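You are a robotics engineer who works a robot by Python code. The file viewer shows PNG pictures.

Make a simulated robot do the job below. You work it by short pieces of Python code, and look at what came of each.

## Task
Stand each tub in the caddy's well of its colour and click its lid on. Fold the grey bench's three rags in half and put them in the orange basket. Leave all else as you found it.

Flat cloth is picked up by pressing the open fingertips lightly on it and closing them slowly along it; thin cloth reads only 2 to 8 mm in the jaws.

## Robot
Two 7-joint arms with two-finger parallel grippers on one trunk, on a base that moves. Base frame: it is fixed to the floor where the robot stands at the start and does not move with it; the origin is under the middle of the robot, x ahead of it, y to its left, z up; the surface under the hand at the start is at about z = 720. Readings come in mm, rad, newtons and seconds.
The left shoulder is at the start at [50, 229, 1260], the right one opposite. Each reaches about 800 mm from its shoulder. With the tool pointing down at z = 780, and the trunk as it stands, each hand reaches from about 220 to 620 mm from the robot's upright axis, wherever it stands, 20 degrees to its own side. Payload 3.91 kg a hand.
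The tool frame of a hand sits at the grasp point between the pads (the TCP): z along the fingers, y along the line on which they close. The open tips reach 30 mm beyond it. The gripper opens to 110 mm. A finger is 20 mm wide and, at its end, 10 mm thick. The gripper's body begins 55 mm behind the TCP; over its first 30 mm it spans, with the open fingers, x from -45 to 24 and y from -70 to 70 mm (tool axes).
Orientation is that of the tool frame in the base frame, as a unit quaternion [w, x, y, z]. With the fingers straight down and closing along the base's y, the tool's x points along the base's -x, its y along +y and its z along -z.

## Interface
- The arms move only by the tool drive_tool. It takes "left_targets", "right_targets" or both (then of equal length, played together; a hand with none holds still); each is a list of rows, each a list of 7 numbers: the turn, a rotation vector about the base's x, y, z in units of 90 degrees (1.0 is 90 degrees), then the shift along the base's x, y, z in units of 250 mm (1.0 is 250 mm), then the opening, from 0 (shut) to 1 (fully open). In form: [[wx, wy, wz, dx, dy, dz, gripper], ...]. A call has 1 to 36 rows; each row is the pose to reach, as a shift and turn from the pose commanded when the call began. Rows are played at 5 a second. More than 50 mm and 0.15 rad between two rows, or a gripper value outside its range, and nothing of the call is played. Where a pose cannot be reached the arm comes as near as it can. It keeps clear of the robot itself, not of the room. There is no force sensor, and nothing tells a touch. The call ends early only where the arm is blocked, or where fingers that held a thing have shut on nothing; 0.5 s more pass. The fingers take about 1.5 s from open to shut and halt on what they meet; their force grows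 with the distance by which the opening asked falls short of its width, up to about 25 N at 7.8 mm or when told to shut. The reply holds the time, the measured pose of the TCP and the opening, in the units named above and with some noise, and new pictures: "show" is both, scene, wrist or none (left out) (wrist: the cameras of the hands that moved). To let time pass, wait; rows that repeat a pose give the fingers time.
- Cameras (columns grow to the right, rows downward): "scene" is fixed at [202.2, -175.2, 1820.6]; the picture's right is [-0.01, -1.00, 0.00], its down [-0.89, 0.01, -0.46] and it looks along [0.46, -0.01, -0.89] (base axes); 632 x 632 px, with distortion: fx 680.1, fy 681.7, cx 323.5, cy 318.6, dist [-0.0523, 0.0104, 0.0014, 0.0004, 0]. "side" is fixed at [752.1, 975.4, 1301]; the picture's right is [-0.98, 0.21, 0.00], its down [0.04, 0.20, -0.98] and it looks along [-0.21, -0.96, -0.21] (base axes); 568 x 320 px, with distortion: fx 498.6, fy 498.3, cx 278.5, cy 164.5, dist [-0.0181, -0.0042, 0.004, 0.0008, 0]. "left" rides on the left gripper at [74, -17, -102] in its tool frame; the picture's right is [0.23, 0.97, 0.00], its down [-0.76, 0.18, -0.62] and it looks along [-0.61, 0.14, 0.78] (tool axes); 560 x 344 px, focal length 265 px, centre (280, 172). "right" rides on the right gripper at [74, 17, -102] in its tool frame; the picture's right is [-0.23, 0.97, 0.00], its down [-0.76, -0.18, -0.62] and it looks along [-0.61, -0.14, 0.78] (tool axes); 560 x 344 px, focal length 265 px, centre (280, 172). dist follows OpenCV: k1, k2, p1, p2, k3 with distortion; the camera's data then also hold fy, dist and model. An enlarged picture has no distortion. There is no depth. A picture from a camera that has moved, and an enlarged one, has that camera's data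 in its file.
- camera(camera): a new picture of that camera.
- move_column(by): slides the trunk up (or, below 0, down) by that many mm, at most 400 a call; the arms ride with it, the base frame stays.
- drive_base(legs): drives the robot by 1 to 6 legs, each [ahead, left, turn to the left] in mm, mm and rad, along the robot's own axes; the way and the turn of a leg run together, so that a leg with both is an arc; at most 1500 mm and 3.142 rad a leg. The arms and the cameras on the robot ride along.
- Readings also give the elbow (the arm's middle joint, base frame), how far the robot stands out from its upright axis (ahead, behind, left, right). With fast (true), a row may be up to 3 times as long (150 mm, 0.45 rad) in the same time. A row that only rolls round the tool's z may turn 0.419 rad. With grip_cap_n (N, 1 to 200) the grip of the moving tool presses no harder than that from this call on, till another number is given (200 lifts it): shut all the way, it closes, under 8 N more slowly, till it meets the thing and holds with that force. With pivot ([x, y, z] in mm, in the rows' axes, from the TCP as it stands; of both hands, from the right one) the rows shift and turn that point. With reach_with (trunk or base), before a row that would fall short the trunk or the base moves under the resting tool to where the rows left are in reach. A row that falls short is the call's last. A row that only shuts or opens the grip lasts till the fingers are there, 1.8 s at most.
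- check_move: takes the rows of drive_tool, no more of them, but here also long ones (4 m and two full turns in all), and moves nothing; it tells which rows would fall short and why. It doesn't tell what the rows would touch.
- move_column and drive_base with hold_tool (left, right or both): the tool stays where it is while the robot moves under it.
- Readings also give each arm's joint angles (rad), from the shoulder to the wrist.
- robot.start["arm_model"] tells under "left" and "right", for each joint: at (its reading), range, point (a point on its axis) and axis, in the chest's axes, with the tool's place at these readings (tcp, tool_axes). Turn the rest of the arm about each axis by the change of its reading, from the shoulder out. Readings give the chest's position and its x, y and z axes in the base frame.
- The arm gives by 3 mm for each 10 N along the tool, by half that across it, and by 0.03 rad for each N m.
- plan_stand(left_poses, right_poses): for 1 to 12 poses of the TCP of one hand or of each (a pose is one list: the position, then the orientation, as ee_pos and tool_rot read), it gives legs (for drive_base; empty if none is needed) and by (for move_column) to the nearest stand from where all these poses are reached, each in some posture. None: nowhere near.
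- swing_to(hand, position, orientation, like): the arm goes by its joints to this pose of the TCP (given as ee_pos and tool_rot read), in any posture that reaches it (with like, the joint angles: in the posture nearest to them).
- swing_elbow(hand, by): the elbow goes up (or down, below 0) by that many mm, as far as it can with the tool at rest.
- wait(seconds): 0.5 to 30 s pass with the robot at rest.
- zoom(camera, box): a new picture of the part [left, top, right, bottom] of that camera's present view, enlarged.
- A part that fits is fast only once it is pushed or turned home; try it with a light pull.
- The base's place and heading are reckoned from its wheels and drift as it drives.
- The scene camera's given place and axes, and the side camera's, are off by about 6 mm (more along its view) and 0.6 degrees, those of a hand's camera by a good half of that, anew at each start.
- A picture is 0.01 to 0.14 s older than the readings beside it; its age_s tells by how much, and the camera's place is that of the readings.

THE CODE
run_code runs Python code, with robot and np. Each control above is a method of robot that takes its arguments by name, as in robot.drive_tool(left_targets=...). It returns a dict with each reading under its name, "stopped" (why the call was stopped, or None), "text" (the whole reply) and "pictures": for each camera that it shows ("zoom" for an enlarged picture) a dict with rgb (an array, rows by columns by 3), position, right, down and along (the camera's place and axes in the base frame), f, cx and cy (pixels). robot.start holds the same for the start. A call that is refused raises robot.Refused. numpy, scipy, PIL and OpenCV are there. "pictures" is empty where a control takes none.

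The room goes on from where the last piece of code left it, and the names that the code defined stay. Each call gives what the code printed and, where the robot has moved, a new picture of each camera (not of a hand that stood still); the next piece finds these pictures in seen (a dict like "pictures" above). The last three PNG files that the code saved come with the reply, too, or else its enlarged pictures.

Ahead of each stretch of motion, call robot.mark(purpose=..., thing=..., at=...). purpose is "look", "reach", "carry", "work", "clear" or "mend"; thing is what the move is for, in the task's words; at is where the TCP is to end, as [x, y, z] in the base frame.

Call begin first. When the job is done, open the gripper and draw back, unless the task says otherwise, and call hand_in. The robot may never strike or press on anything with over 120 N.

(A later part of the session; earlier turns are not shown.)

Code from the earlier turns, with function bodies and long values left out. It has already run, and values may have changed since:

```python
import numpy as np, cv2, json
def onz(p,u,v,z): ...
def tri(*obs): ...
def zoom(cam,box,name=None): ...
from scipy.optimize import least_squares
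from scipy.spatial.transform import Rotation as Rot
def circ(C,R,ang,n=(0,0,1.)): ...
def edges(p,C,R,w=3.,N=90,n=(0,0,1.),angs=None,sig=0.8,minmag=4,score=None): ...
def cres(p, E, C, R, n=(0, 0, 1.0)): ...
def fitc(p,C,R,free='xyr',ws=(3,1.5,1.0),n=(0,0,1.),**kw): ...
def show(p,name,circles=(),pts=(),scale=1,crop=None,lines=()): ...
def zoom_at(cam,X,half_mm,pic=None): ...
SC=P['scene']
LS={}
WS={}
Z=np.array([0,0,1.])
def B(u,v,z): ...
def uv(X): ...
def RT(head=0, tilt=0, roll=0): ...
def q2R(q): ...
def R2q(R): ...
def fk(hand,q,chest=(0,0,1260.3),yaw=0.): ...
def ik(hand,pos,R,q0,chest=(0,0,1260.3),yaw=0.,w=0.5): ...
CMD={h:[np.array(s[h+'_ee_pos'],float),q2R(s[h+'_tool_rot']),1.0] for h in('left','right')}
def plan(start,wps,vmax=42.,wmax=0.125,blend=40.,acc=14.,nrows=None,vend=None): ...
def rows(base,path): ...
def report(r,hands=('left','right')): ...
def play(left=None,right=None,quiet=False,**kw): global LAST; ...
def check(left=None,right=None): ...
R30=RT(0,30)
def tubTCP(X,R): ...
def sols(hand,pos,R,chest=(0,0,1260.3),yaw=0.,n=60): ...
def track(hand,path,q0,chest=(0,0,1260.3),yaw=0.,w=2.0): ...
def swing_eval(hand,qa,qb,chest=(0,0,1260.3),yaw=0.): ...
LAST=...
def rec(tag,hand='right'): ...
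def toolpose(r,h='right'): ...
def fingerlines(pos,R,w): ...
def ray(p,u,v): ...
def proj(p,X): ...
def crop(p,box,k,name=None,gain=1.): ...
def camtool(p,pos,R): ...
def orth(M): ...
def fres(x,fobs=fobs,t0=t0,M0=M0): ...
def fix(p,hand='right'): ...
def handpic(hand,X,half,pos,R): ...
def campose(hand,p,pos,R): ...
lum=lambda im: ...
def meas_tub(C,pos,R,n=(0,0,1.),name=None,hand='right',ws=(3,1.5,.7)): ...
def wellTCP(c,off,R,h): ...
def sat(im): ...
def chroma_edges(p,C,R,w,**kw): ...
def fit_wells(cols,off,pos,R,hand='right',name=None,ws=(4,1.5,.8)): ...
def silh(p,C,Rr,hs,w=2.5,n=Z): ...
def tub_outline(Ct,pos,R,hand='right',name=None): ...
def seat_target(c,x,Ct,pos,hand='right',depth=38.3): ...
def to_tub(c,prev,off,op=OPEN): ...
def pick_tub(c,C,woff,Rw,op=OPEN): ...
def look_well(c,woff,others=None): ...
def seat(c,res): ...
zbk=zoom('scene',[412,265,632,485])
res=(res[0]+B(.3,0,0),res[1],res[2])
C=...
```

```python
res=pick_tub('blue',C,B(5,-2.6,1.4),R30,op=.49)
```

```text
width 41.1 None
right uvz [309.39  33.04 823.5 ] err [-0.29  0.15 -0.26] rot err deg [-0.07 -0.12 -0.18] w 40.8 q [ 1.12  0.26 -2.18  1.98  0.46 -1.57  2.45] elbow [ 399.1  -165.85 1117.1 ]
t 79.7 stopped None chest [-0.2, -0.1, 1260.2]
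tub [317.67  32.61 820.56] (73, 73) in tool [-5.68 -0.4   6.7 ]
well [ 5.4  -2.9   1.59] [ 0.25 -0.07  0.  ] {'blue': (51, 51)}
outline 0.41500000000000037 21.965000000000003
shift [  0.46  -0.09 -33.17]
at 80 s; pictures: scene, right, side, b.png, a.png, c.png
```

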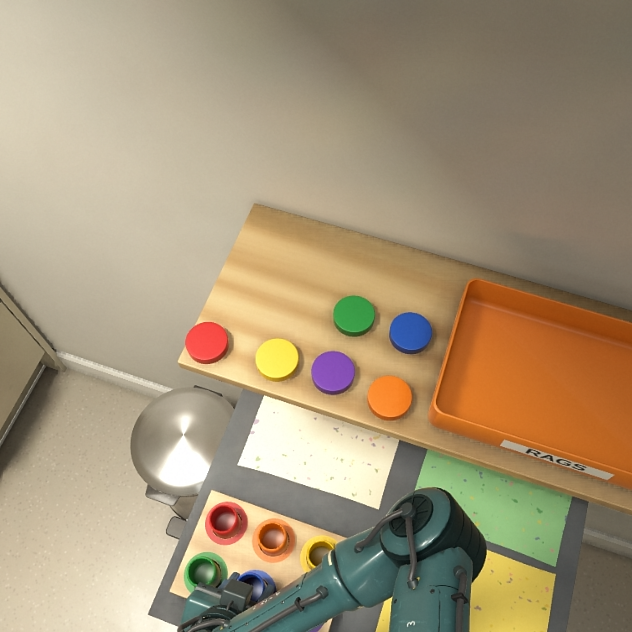

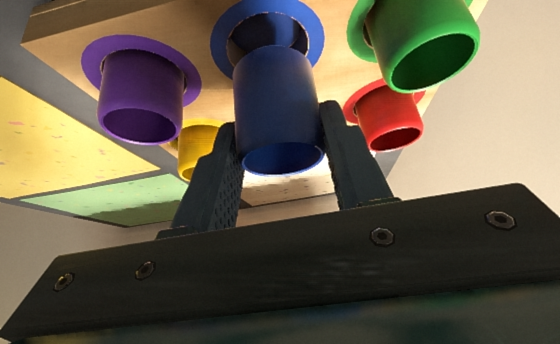

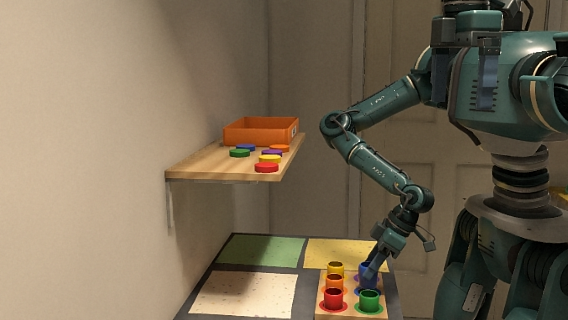

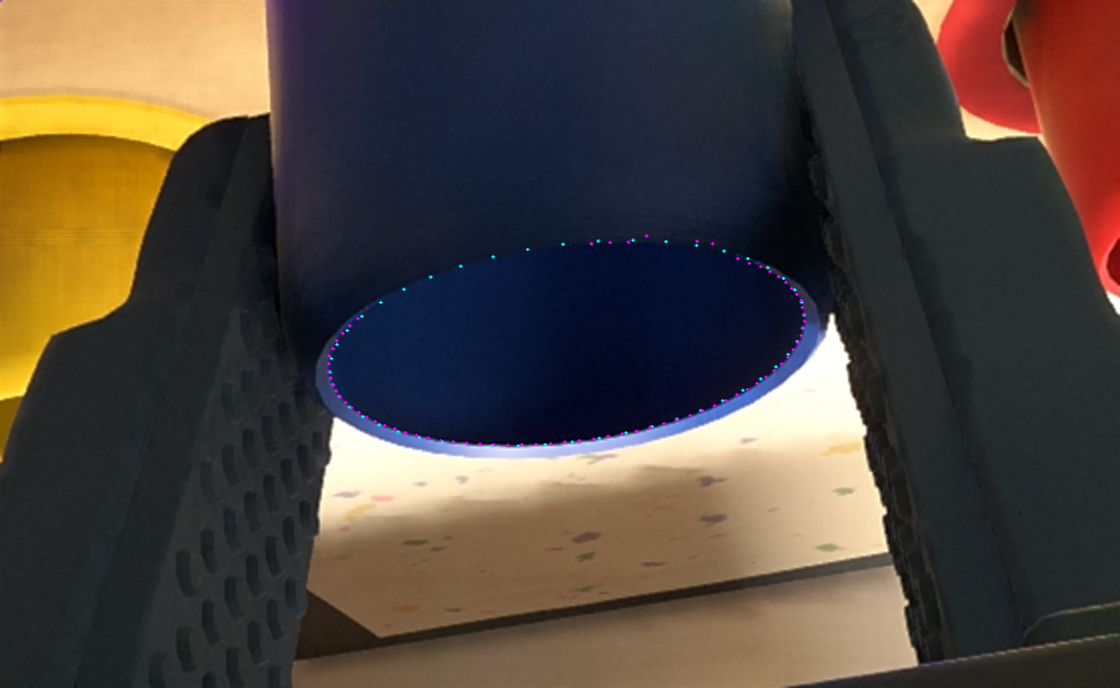

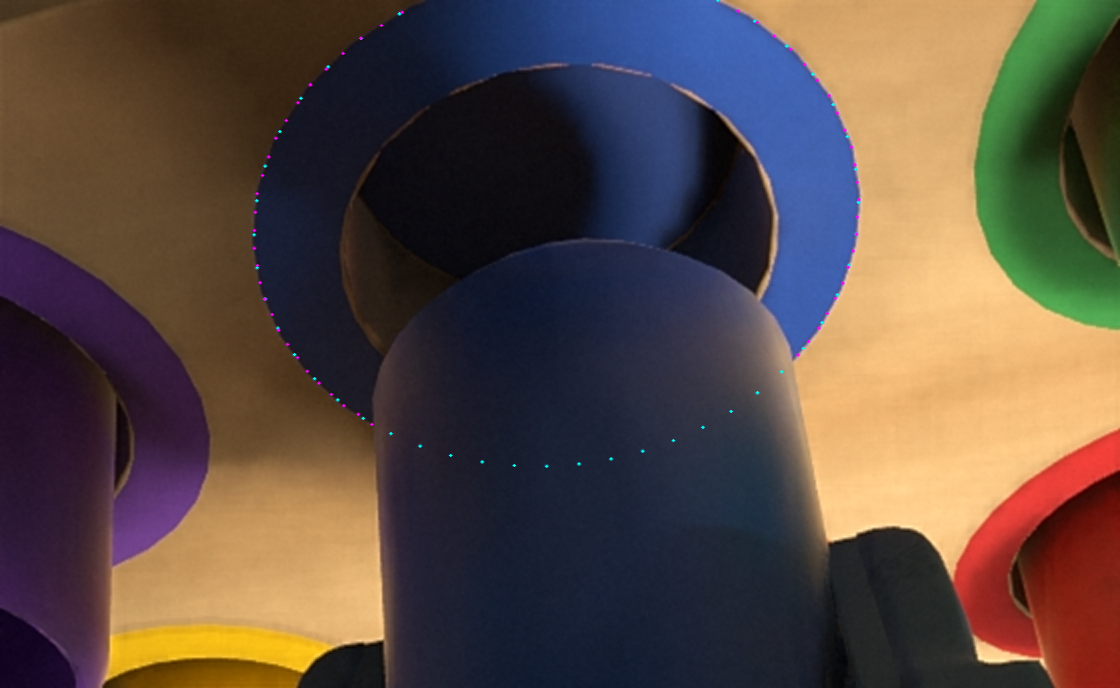

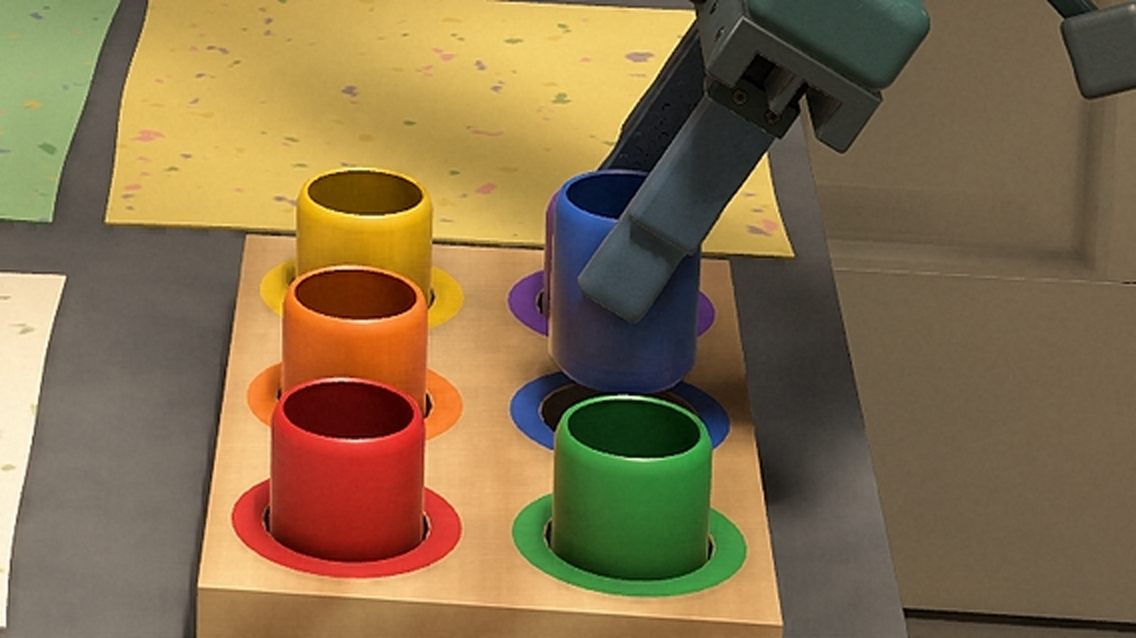

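```python
R0=RT(0,0);LOP=.545
def to_lid(c,prev,off,Rl=R0,op=LOP,rel=None):
    p0,R0_,_=CMD['right'];rel=op if rel is None else rel
    robot.mark(purpose='clear',thing=prev,at=list(map(float,p0+50*Z)))
    play(right=[[p0,R0_,rel]],show='none',quiet=True)
    g=LS[c][:3]+off+17*Z;hv=g+28*Z
    vm=(uv(p0)[1]+uv(hv)[1])/2
    robot.mark(purpose='reach',thing=c+' lid',at=list(map(float,g)))
    wp=[[p0+B(0,0,55),R0_,rel,25],[B(385,vm,980),Rl,op,60],[B(400,uv(hv)[1],1150),Rl,op,70],[hv+B(-25,0,10),Rl,op,15],[hv,Rl,op]]
    pth=plan(CMD['right'],wp,vend=11)
    t=check(right=pth)
    if 'every row' not in t: print(t);return None
    return play(right=pth,show='none')
print(LAST['time_s'],robot.camera(camera='side')['text'][:200])
if seat('blue',res):
    r=to_lid('red','blue tub',B(4,-5,3.5),rel=.52)
    pos,R=toolpose(r);C=LS['red'][:3]+B(4,-5,3.5)
    zz=handpic('right',C-5*Z,36,pos,R);show(zz,'a.png',[[*C,25.35],[*(C-16*Z),25.35]],scale=2)
    zs=zoom('side',[225,130,315,181]);show(zs,'b.png',scale=2)
```

```text
79.7 taken
right uvz [309.94  33.56 790.4 ] err [0.3  0.54 0.07] rot err deg [ 0.01 -0.13 -0.04] w 40.8 q [ 1.02  0.27 -2.16  1.88  0.38 -1.52  2.4 ] elbow [ 385.05 -173.12 1090.9 ]
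t 81.0 stopped None chest [-0.0, 0.0, 1259.6]
in tool [-5.65 -0.38  6.69] (72, 72) well [ 5.79 -2.86  1.48] {'blue': (67, 63)} rest [ 0.51 -0.67 -0.17]
right uvz [ 541.8   150.14 1131.  ] err [-0.69  0.02 -0.5 ] rot err deg [-0.11  0.02 -0.05] w 59.7 q [ 1.64  0.17 -1.47  1.06  1.57 -1.7   1.24] elbow [ 426.55 -124.17 1281.9 ]
t 85.2 stopped None chest [0.1, 0.0, 1260.1]
at 85 s; pictures: scene, right, side, a.png, b.png
```

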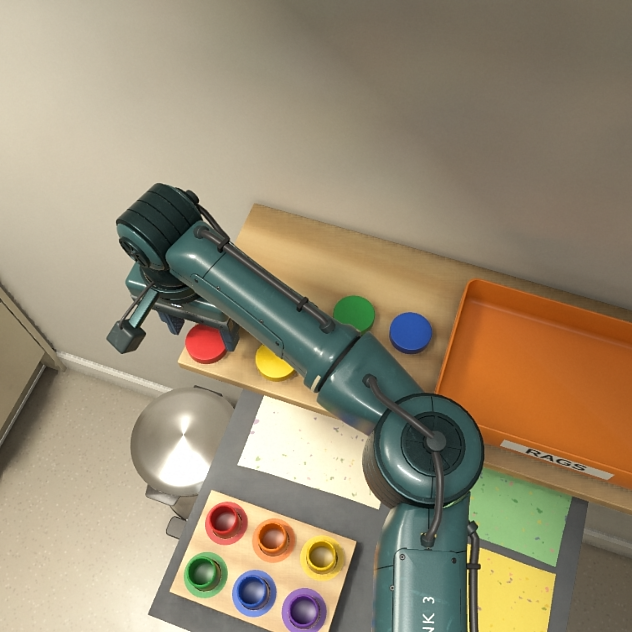

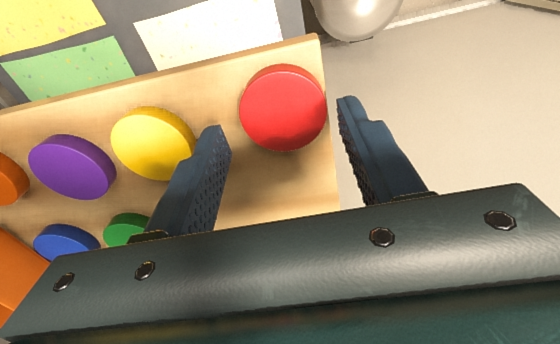

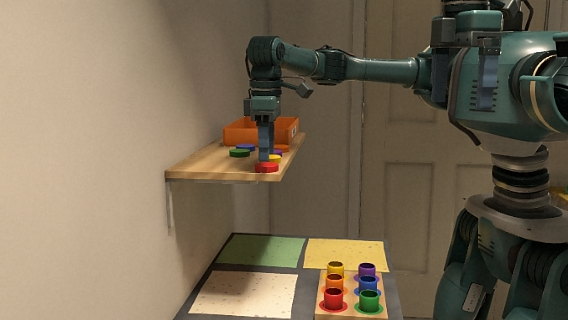

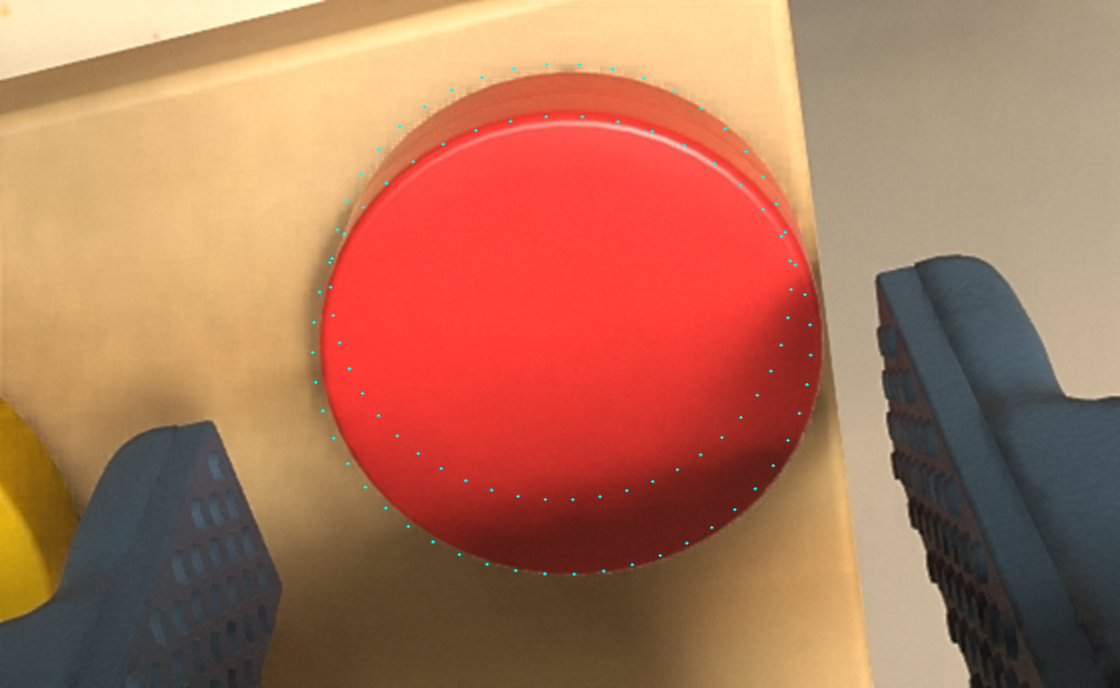

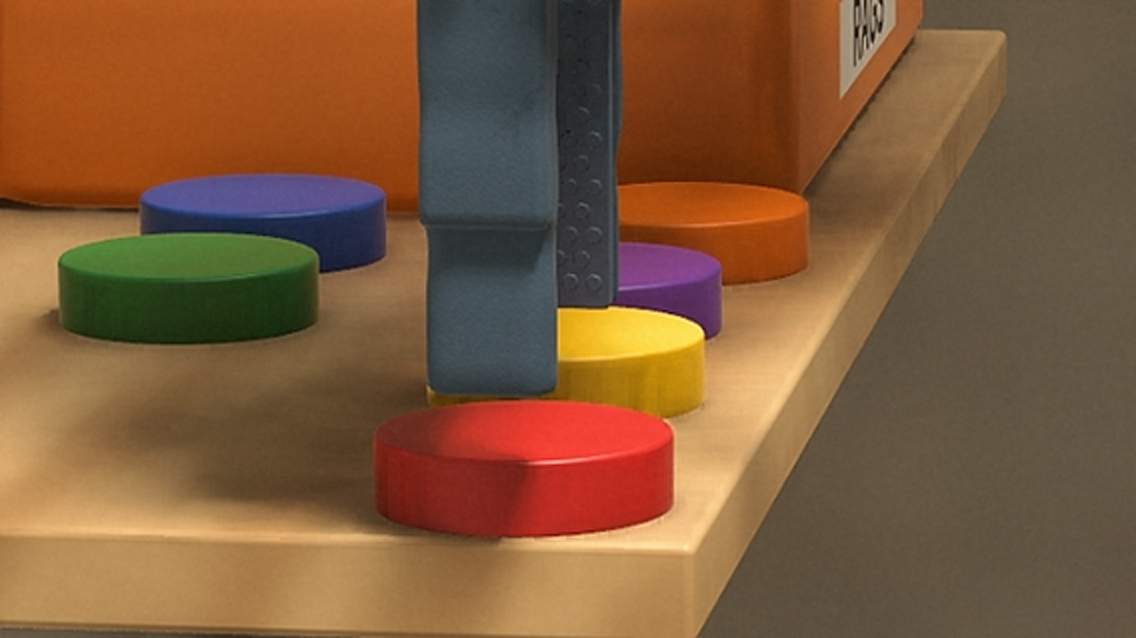

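```python
LH=13.3;LR=25.35
def meas_lid(C,pos,R,name=None,ws=(3,1.5,.7),fixz=False,n=Z,span=100):
    zz=handpic('right',C-4*Z,34,pos,R)
    d=C-zz['position'];a0=np.arctan2(d[1],d[0])
    a=a0+np.radians(np.linspace(-span,span,60));b=a0+np.pi+np.radians(np.linspace(-50,50,20))
    x=np.array(C,float)
    for w in ws:
        E1=chroma_edges(zz,x-.5*n,LR,w,angs=a,n=n);E2=chroma_edges(zz,x-LH*n,LR,w,angs=b,n=n)
        def f(y): return np.r_[cres(zz,E1,y-.5*n,LR,n),cres(zz,E2,y-LH*n,LR,n) if len(E2) else [],(y[2]-C[2])*(3 if fixz else 0.02)]
        x=least_squares(f,x,loss='cauchy',f_scale=.2).x
    if name: show(zz,name,[[*(x-.5*n),LR],[*(x-LH*n),LR]],np.vstack([E1,E2]) if len(E2) else E1,scale=2)
    res_=f(x);return x,(len(E1),len(E2),int((abs(res_)<.3).sum()))
C,q=meas_lid(LS['red'][:3]+B(4,-5,3.5),pos,R,name='a.png');print(uv(C-LS['red'][:3]),q)
```

```text
[ 3.99 -3.91  4.33] (60, 20, 81)
at 85 s; pictures: a.png
```

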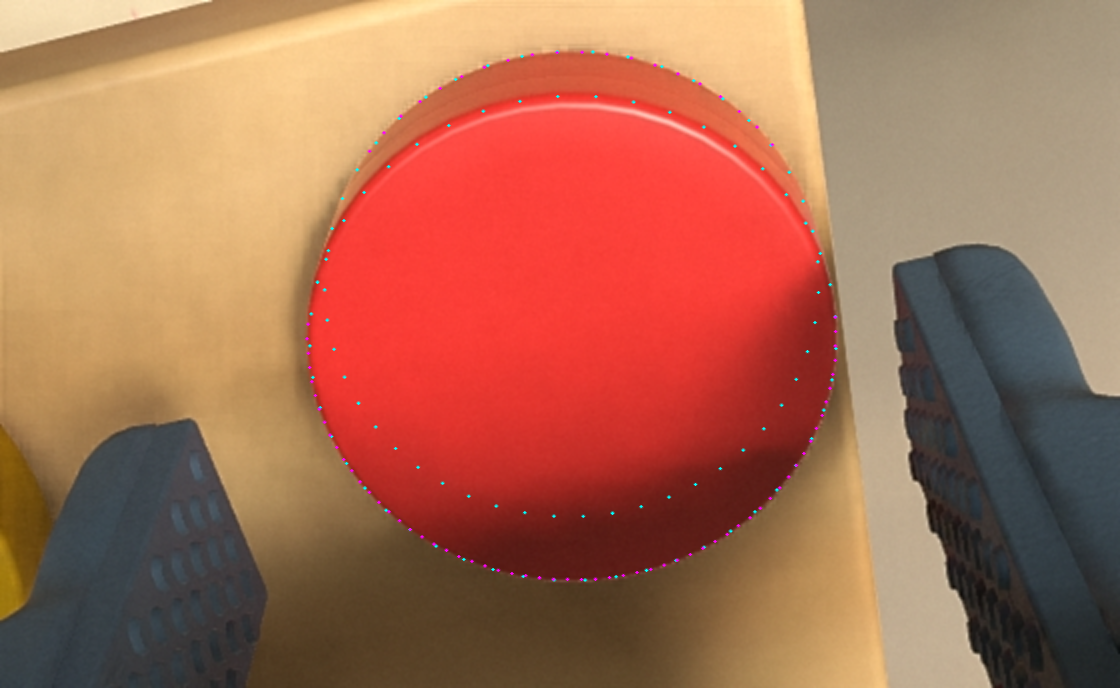

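```python
TW={}
for c in WS:
    p=zoom_at('scene',[*WS[c][:2],770],85,SC)
    vw,E,q=fitc(p,WS[c][:3],33,free='xy',ws=(1.5,1))
    v,E,q2=fitc(p,[*WS[c][:2],785.5],18.65,free='xy',ws=(2.5,1.2,.8),score=lum,minmag=1.)
    TW[c]=v[:3]-vw[:3];print(c,'well moved',uv(vw[:3]-WS[c][:3]),q,'tub off',uv(TW[c]),q2)
show(p,'b.png',[v,vw])
LG=0.
def pick_lid(c,C,woff,Rl=R0,Rw=R0,op=LOP,dv=.5):
    g=C+Rl.apply([0,dv,0])+18.5*Z
    robot.mark(purpose='reach',thing=c+' lid',at=list(map(float,g)))
    pth=plan(CMD['right'],[[g+19*Z,Rl,op,4],[g,Rl,op]],vmax=14,acc=9)+[[g,Rl,LG]]
    r=play(right=pth,show='none',quiet=True);print('width',r['right_width'],r['stopped'])
    if not 45<r['right_width']<52: return None
    top=WS[c][:3]+woff+TW[c];hov=top+(18.5+LH+14)*Z
    robot.mark(purpose='carry',thing=c+' lid onto the '+c+' tub',at=list(map(float,top+21*Z)))
    vm=uv(g)[1]+.6*(uv(hov)[1]-uv(g)[1])
    wp=[[g+B(-4,0,42),Rl,LG,20],[B(410,vm,1152),Rl,LG,70],[hov+B(0,0,110),Rw,LG,50],[hov,Rw,LG]]
    pth=plan(CMD['right'],wp,vend=10)
    t=check(right=pth)
    if 'every row' not in t: print(t);return None
    return play(right=pth,show='none')
r=pick_lid('red',C,B(5,-2.5,2.4))
pos,R=toolpose(r)
Cl,q=meas_lid(pos-18.5*Z,pos,R,name='a.png');print('lid in tool',R.inv().apply(Cl-pos),q)
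zs=zoom('side',[290,250,414,320]);show(zs,'c.png',scale=2)
```

```text
red well moved [-0.09 -0.25  0.  ] (90, 90) tub off [-0.49 -0.21 38.  ] (86, 79)
orange well moved [-0.04 -0.1   0.  ] (90, 90) tub off [-0.23 -0.13 38.  ] (83, 82)
green well moved [-0.08 -0.21  0.  ] (90, 90) tub off [-0.44  0.6  38.  ] (79, 79)
blue well moved [-0.06 -0.15  0.  ] (90, 90) tub off [-0.19  0.56 38.  ] (84, 77)
purple well moved [-0.07 -0.18  0.  ] (72, 72) tub off [-0.61 -0.16 38.  ] (89, 89)
yellow well moved [-0.08 -0.18  0.  ] (90, 90) tub off [-0.95  0.45 38.  ] (89, 88)
width 49.8 None
right uvz [397.34 111.33 833.4 ] err [-0.08 -0.22 -0.3 ] rot err deg [-0.23  0.04 -0.05] w 49.8 q [ 1.14  0.29 -1.78  1.49  1.16 -1.24  1.67] elbow [ 406.68 -168.5  1131.2 ]
t 90.8 stopped None chest [-0.0, 0.0, 1260.0]
lid in tool [-0.53 -0.06 17.74] (60, 20, 78)
at 91 s; pictures: scene, right, side, b.png, a.png, c.png
```

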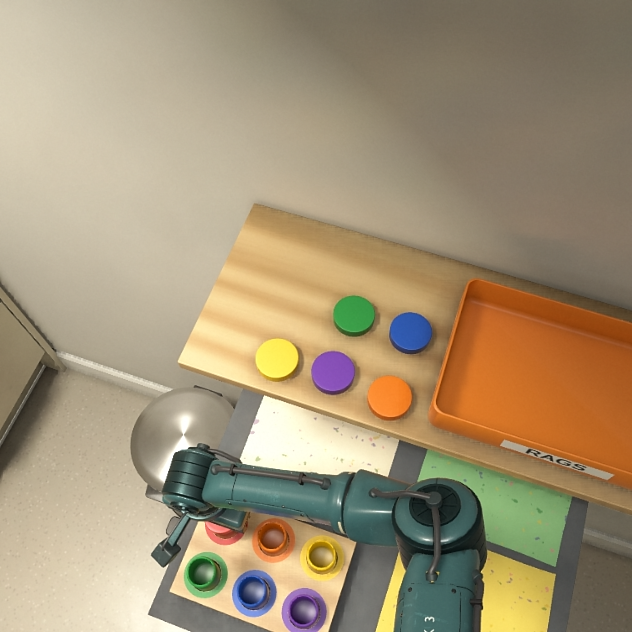

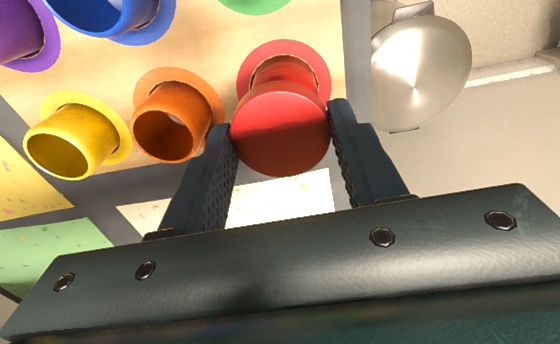

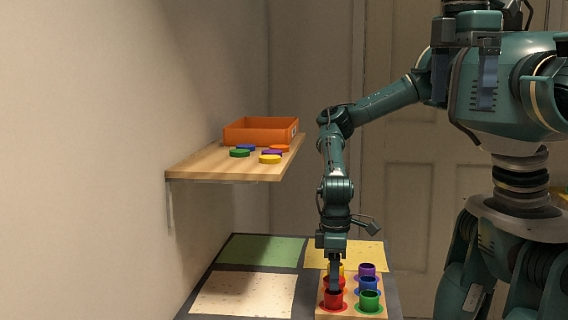

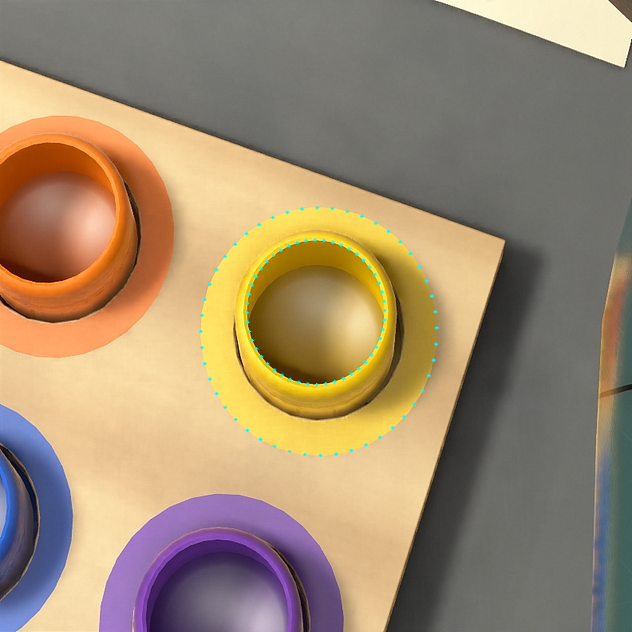

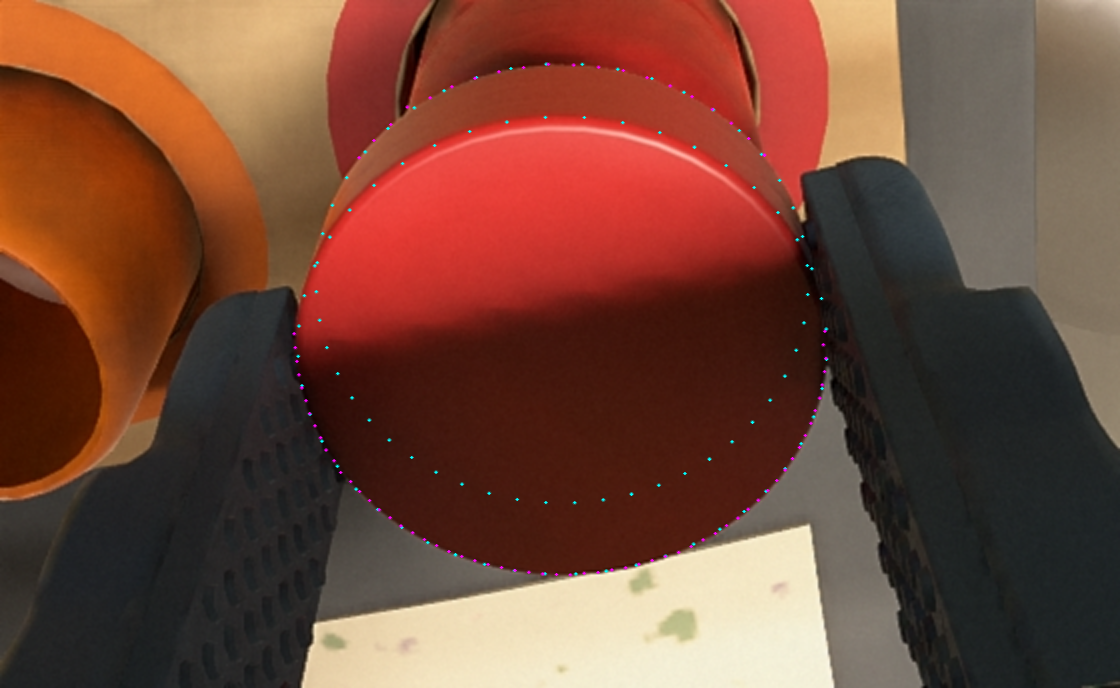

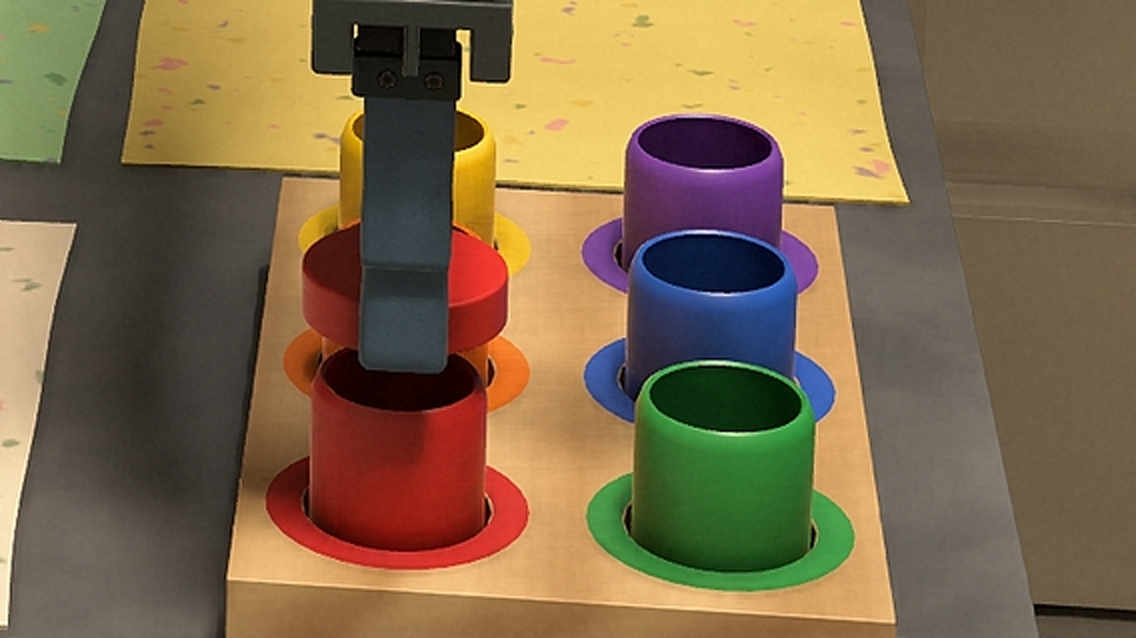

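```python
def look_lid(c,woff,others=(),rims=(),name='a.png'):
    pos,R=toolpose(LAST)
    Cl,q=meas_lid(pos-18*Z,pos,R,name='b.png');print('lid in tool',R.inv().apply(Cl-pos),q)
    x,q=fit_wells([c]+list(others),woff,pos,R,name=name,ws=(2.5,1.2,.7));print('well',uv(x[:3]),x[3:],q)
    Rm=Rot.from_rotvec(np.radians(x[3:]));n=Rm.apply(Z)
    top=WS[c][:3]+x[:3]+Rm.apply(TW[c])
    for o in rims:
        e=WS[c][:3]+x[:3]+Rm.apply(WS[o][:3]-WS[c][:3]+TW[o])
        Ct,q=meas_tub(e,pos,R,n=n,ws=(2,1.2,.7));print(' rim',o,uv(Ct-e),q)
    d=top+2*n-Cl;print('shift to 2 mm above rim',uv(d))
    return pos+d,n,x
res=look_lid('red',B(5.5,-2.5,2.4),['orange','yellow'],['orange','yellow'])
```

```text
lid in tool [-0.52 -0.07 17.72] (60, 20, 79)
well [ 5.84 -1.09  3.79] [ 0.74 -0.2  -1.1 ] {'red': (67, 57), 'orange': (58, 51), 'yellow': (70, 67)}
 rim orange [ 0.56  0.35 -3.21] (90, 89)
 rim yellow [-7.93 17.68 14.05] (45, 31)
shift to 2 mm above rim [  0.35   1.26 -24.39]
at 91 s; pictures: b.png, a.png
```

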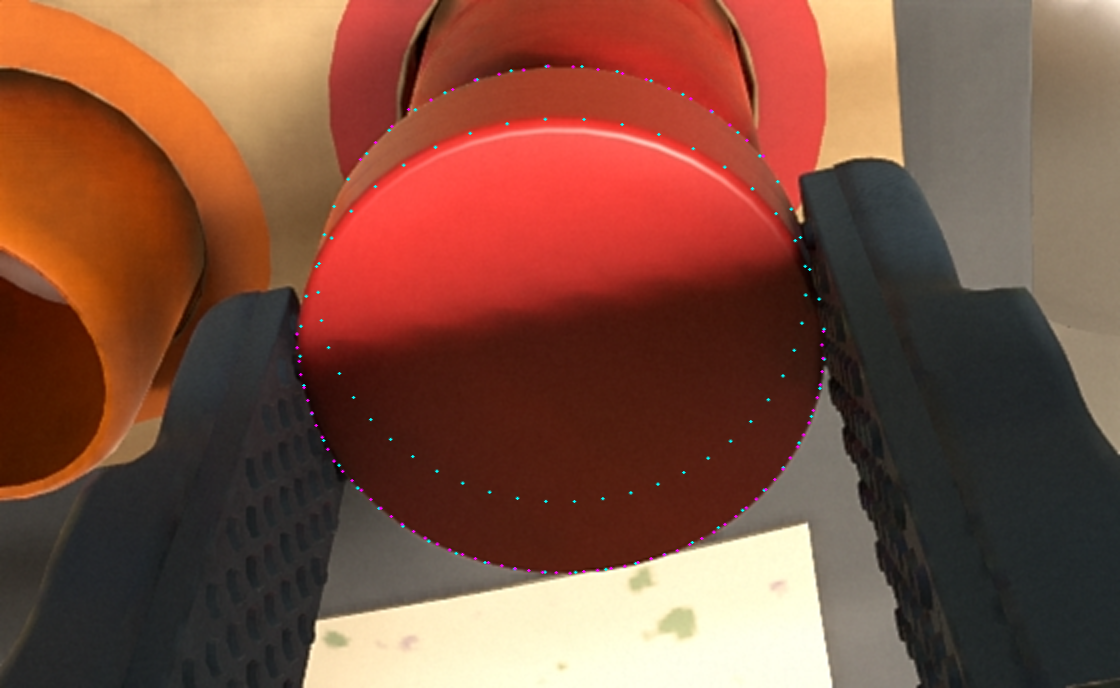

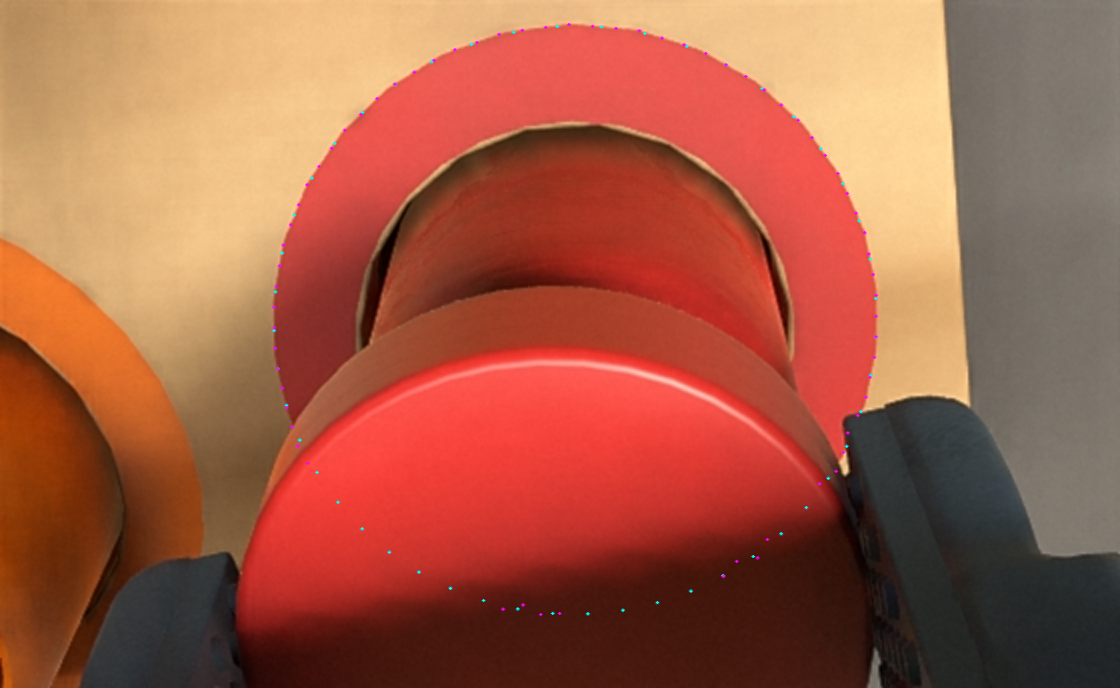

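```python
for c in TW:
    d_=WS[c][:3]+TW[c]-SC['position'];TW[c]=TW[c]+d_*(-2/d_[2]);print(c,uv(TW[c]))
tgt=res[0]+B(.35,.2,-2);n=res[1]
robot.mark(purpose='work',thing='red lid, pressed home on the red tub',at=list(map(float,tgt)))
pth=plan(CMD['right'],[[tgt+18*n,R0,LG,3],[tgt,R0,LG]],vmax=7,acc=6,vend=3)
r=play(right=pth,show='none')
def lidstate(c,x,name='c.png'):
    pos,R=toolpose(LAST)
    Cl,q=meas_lid(pos-18*Z,pos,R,ws=(4,1.5,.7));x,q2=fit_wells([c],x[:3],pos,R,ws=(2.5,1.2,.7),name='a.png')
    rel=Cl-WS[c][:3]-x[:3]
    print('lid in tool',R.inv().apply(Cl-pos),q,'well',uv(x[:3]),q2,'lid top over well',uv(rel))
    zs=zoom('side',[290,250,414,320]);show(zs,name,scale=2);return rel,zs
rel,zs=lidstate('red',res[2])
```

```text
red [-0.21  0.2  36.  ]
orange [ 0.04  0.12 36.  ]
green [-0.32  1.   36.  ]
blue [-0.06  0.81 36.  ]
purple [-0.49 -0.06 36.  ]
yellow [-0.67  0.55 36.  ]
right uvz [398.37 112.88 808.3 ] err [ 0.34 -0.03  1.29] rot err deg [-0.34  0.06 -0.05] w 49.8 q [ 1.1   0.26 -1.79  1.41  1.14 -1.2   1.64] elbow [ 399.42 -162.64 1117.  ]
t 92.2 stopped None chest [-0.2, 0.0, 1260.1]
lid in tool [-0.53 -0.06 17.71] (60, 19, 77) well [ 6.2  -1.52  3.76] {'red': (59, 54)} lid top over well [-0.11 -0.04 39.33]
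at 92 s; pictures: scene, right, side, a.png, c.png
```

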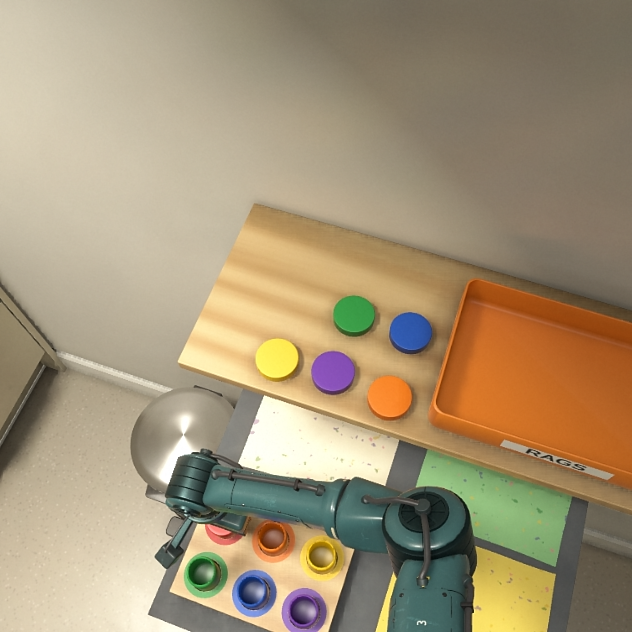

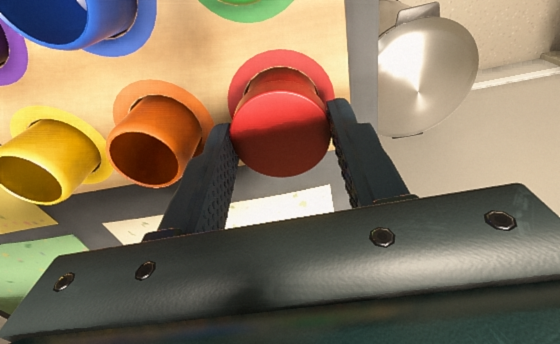

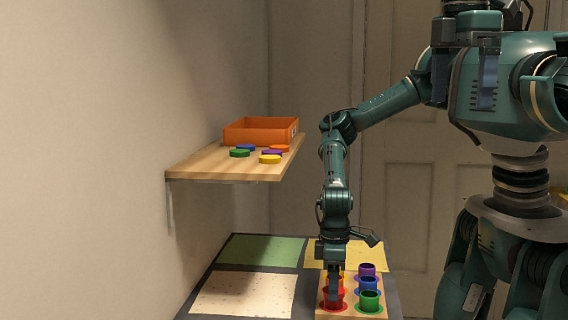

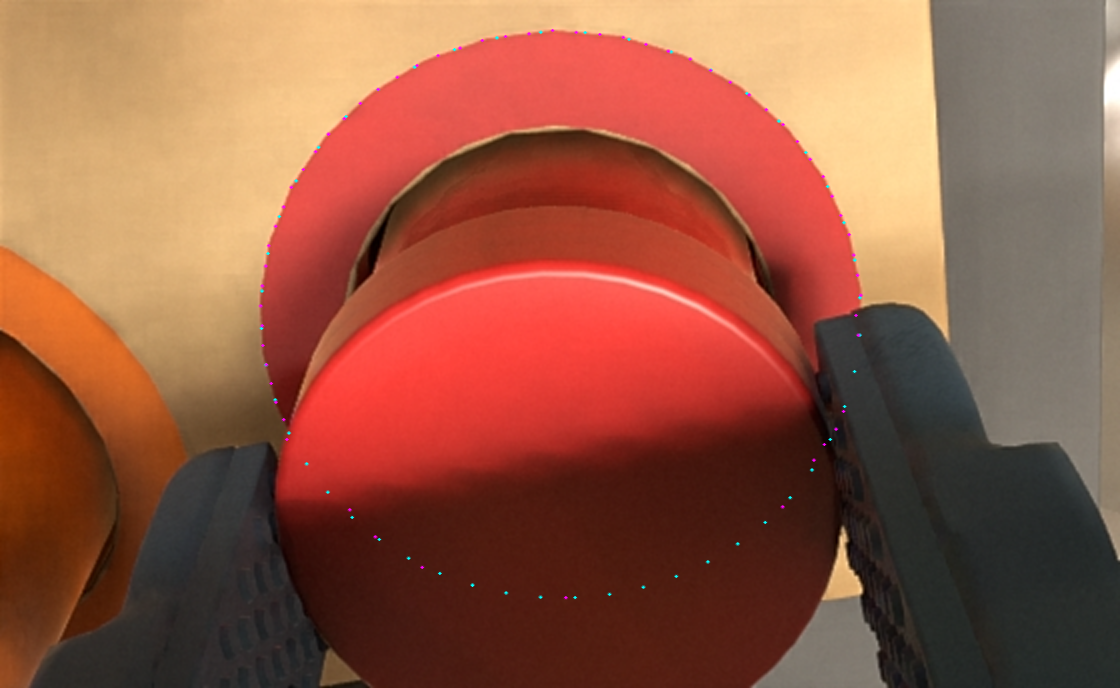

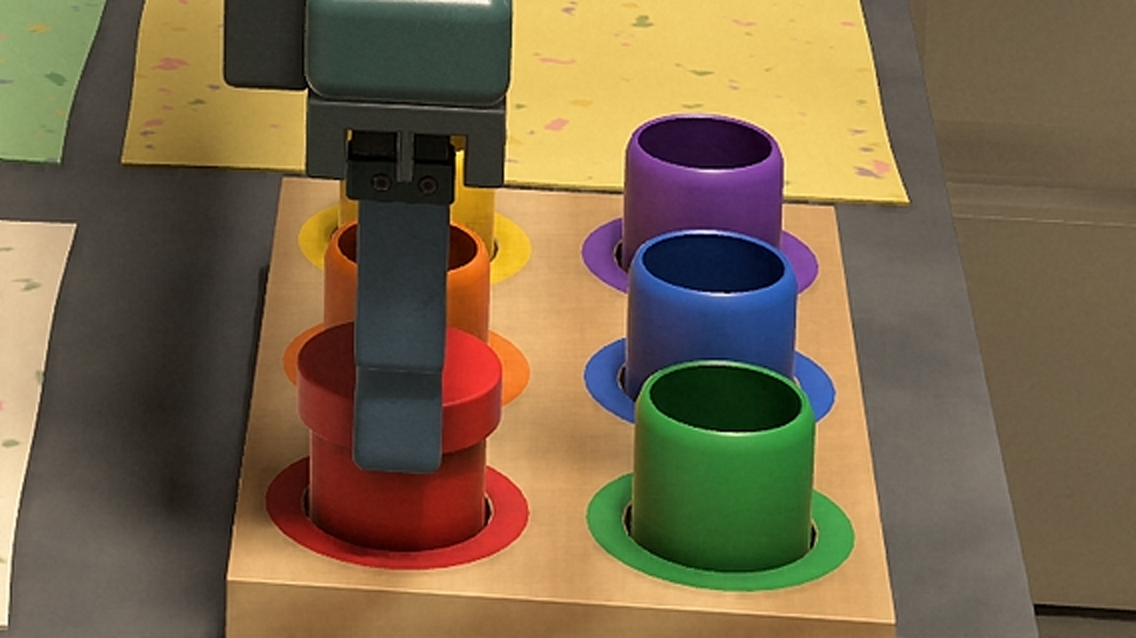

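```python
pth=[[tgt-k*n,R0,LG] for k in(3,5.5,7)]
r=play(right=pth,show='none')
rel,zs=lidstate('red',res[2])
```

```text
right uvz [398.52 113.36 806.9 ] err [0.62 0.28 6.89] rot err deg [-0.34  0.06 -0.07] w 49.8 q [ 1.09  0.26 -1.78  1.4   1.14 -1.2   1.64] elbow [ 398.55 -160.83 1115.9 ]
t 93.2 stopped None chest [-1.2, 0.1, 1260.2]
lid in tool [-0.55 -0.08 17.74] (60, 18, 76) well [ 6.25 -1.38  3.84] {'red': (59, 53)} lid top over well [ 0.    0.28 37.83]
at 93 s; pictures: scene, side, a.png, c.png
```

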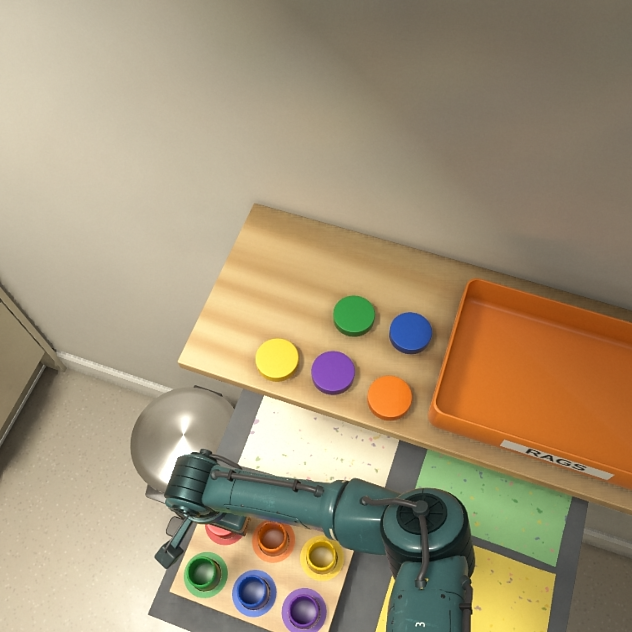

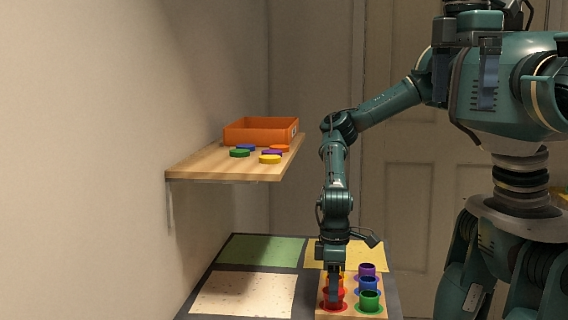

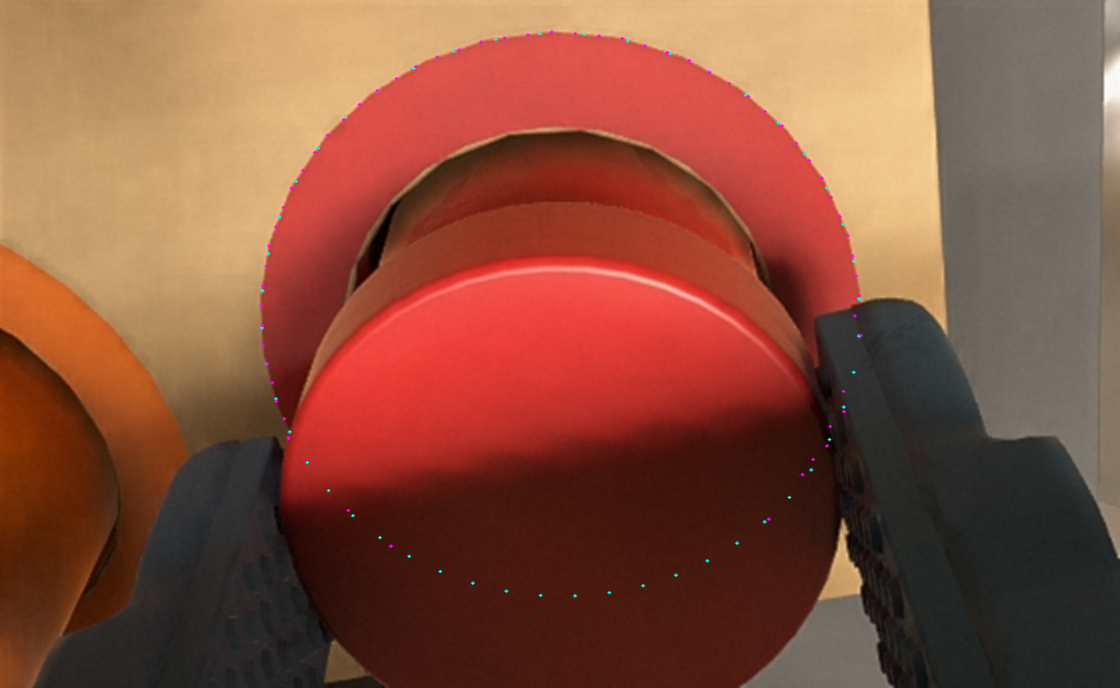

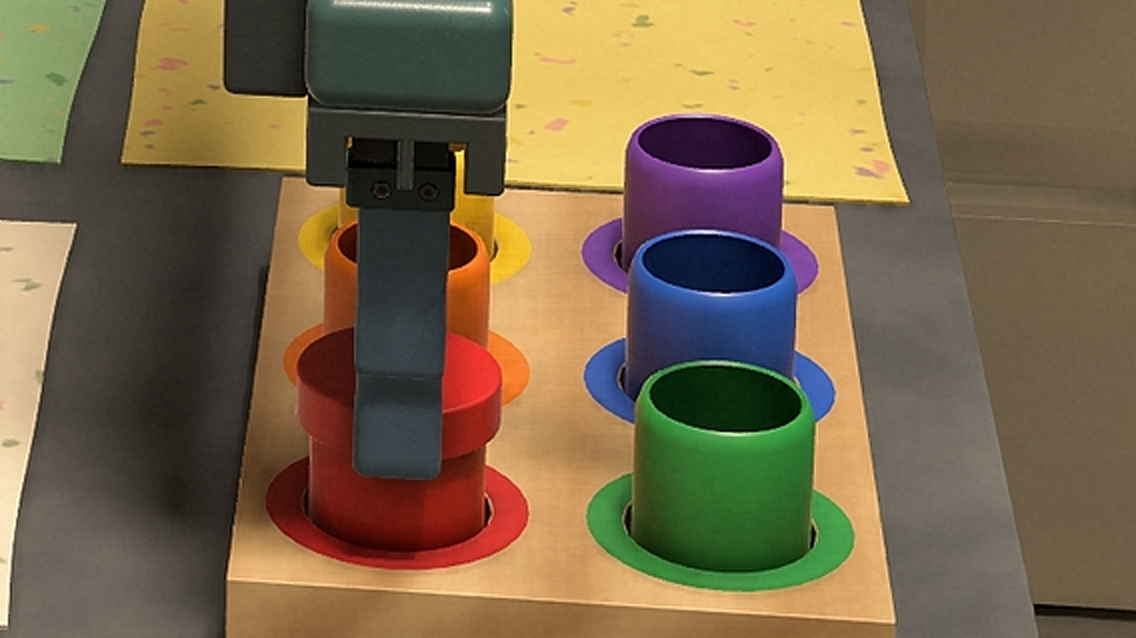

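```python
pth=[[tgt+k*n,R0,LG] for k in(-1,6,12,14)]
r=play(right=pth,show='none')
rel,zs=lidstate('red',res[2])
```

```text
right uvz [398.18 112.81 820.9 ] err [ 0.19  0.15 -0.1 ] rot err deg [ 0.11 -0.02 -0.18] w 49.8 q [ 1.13  0.27 -1.79  1.45  1.16 -1.2   1.66] elbow [ 404.42 -164.96 1126.  ]
t 94.5 stopped None chest [-0.0, 0.1, 1259.8]
lid in tool [-0.58  0.03 17.81] (60, 19, 73) well [ 5.93 -1.42  3.73] {'red': (67, 57)} lid top over well [-0.01  0.01 51.86]
at 95 s; pictures: scene, right, side, a.png, c.png
```

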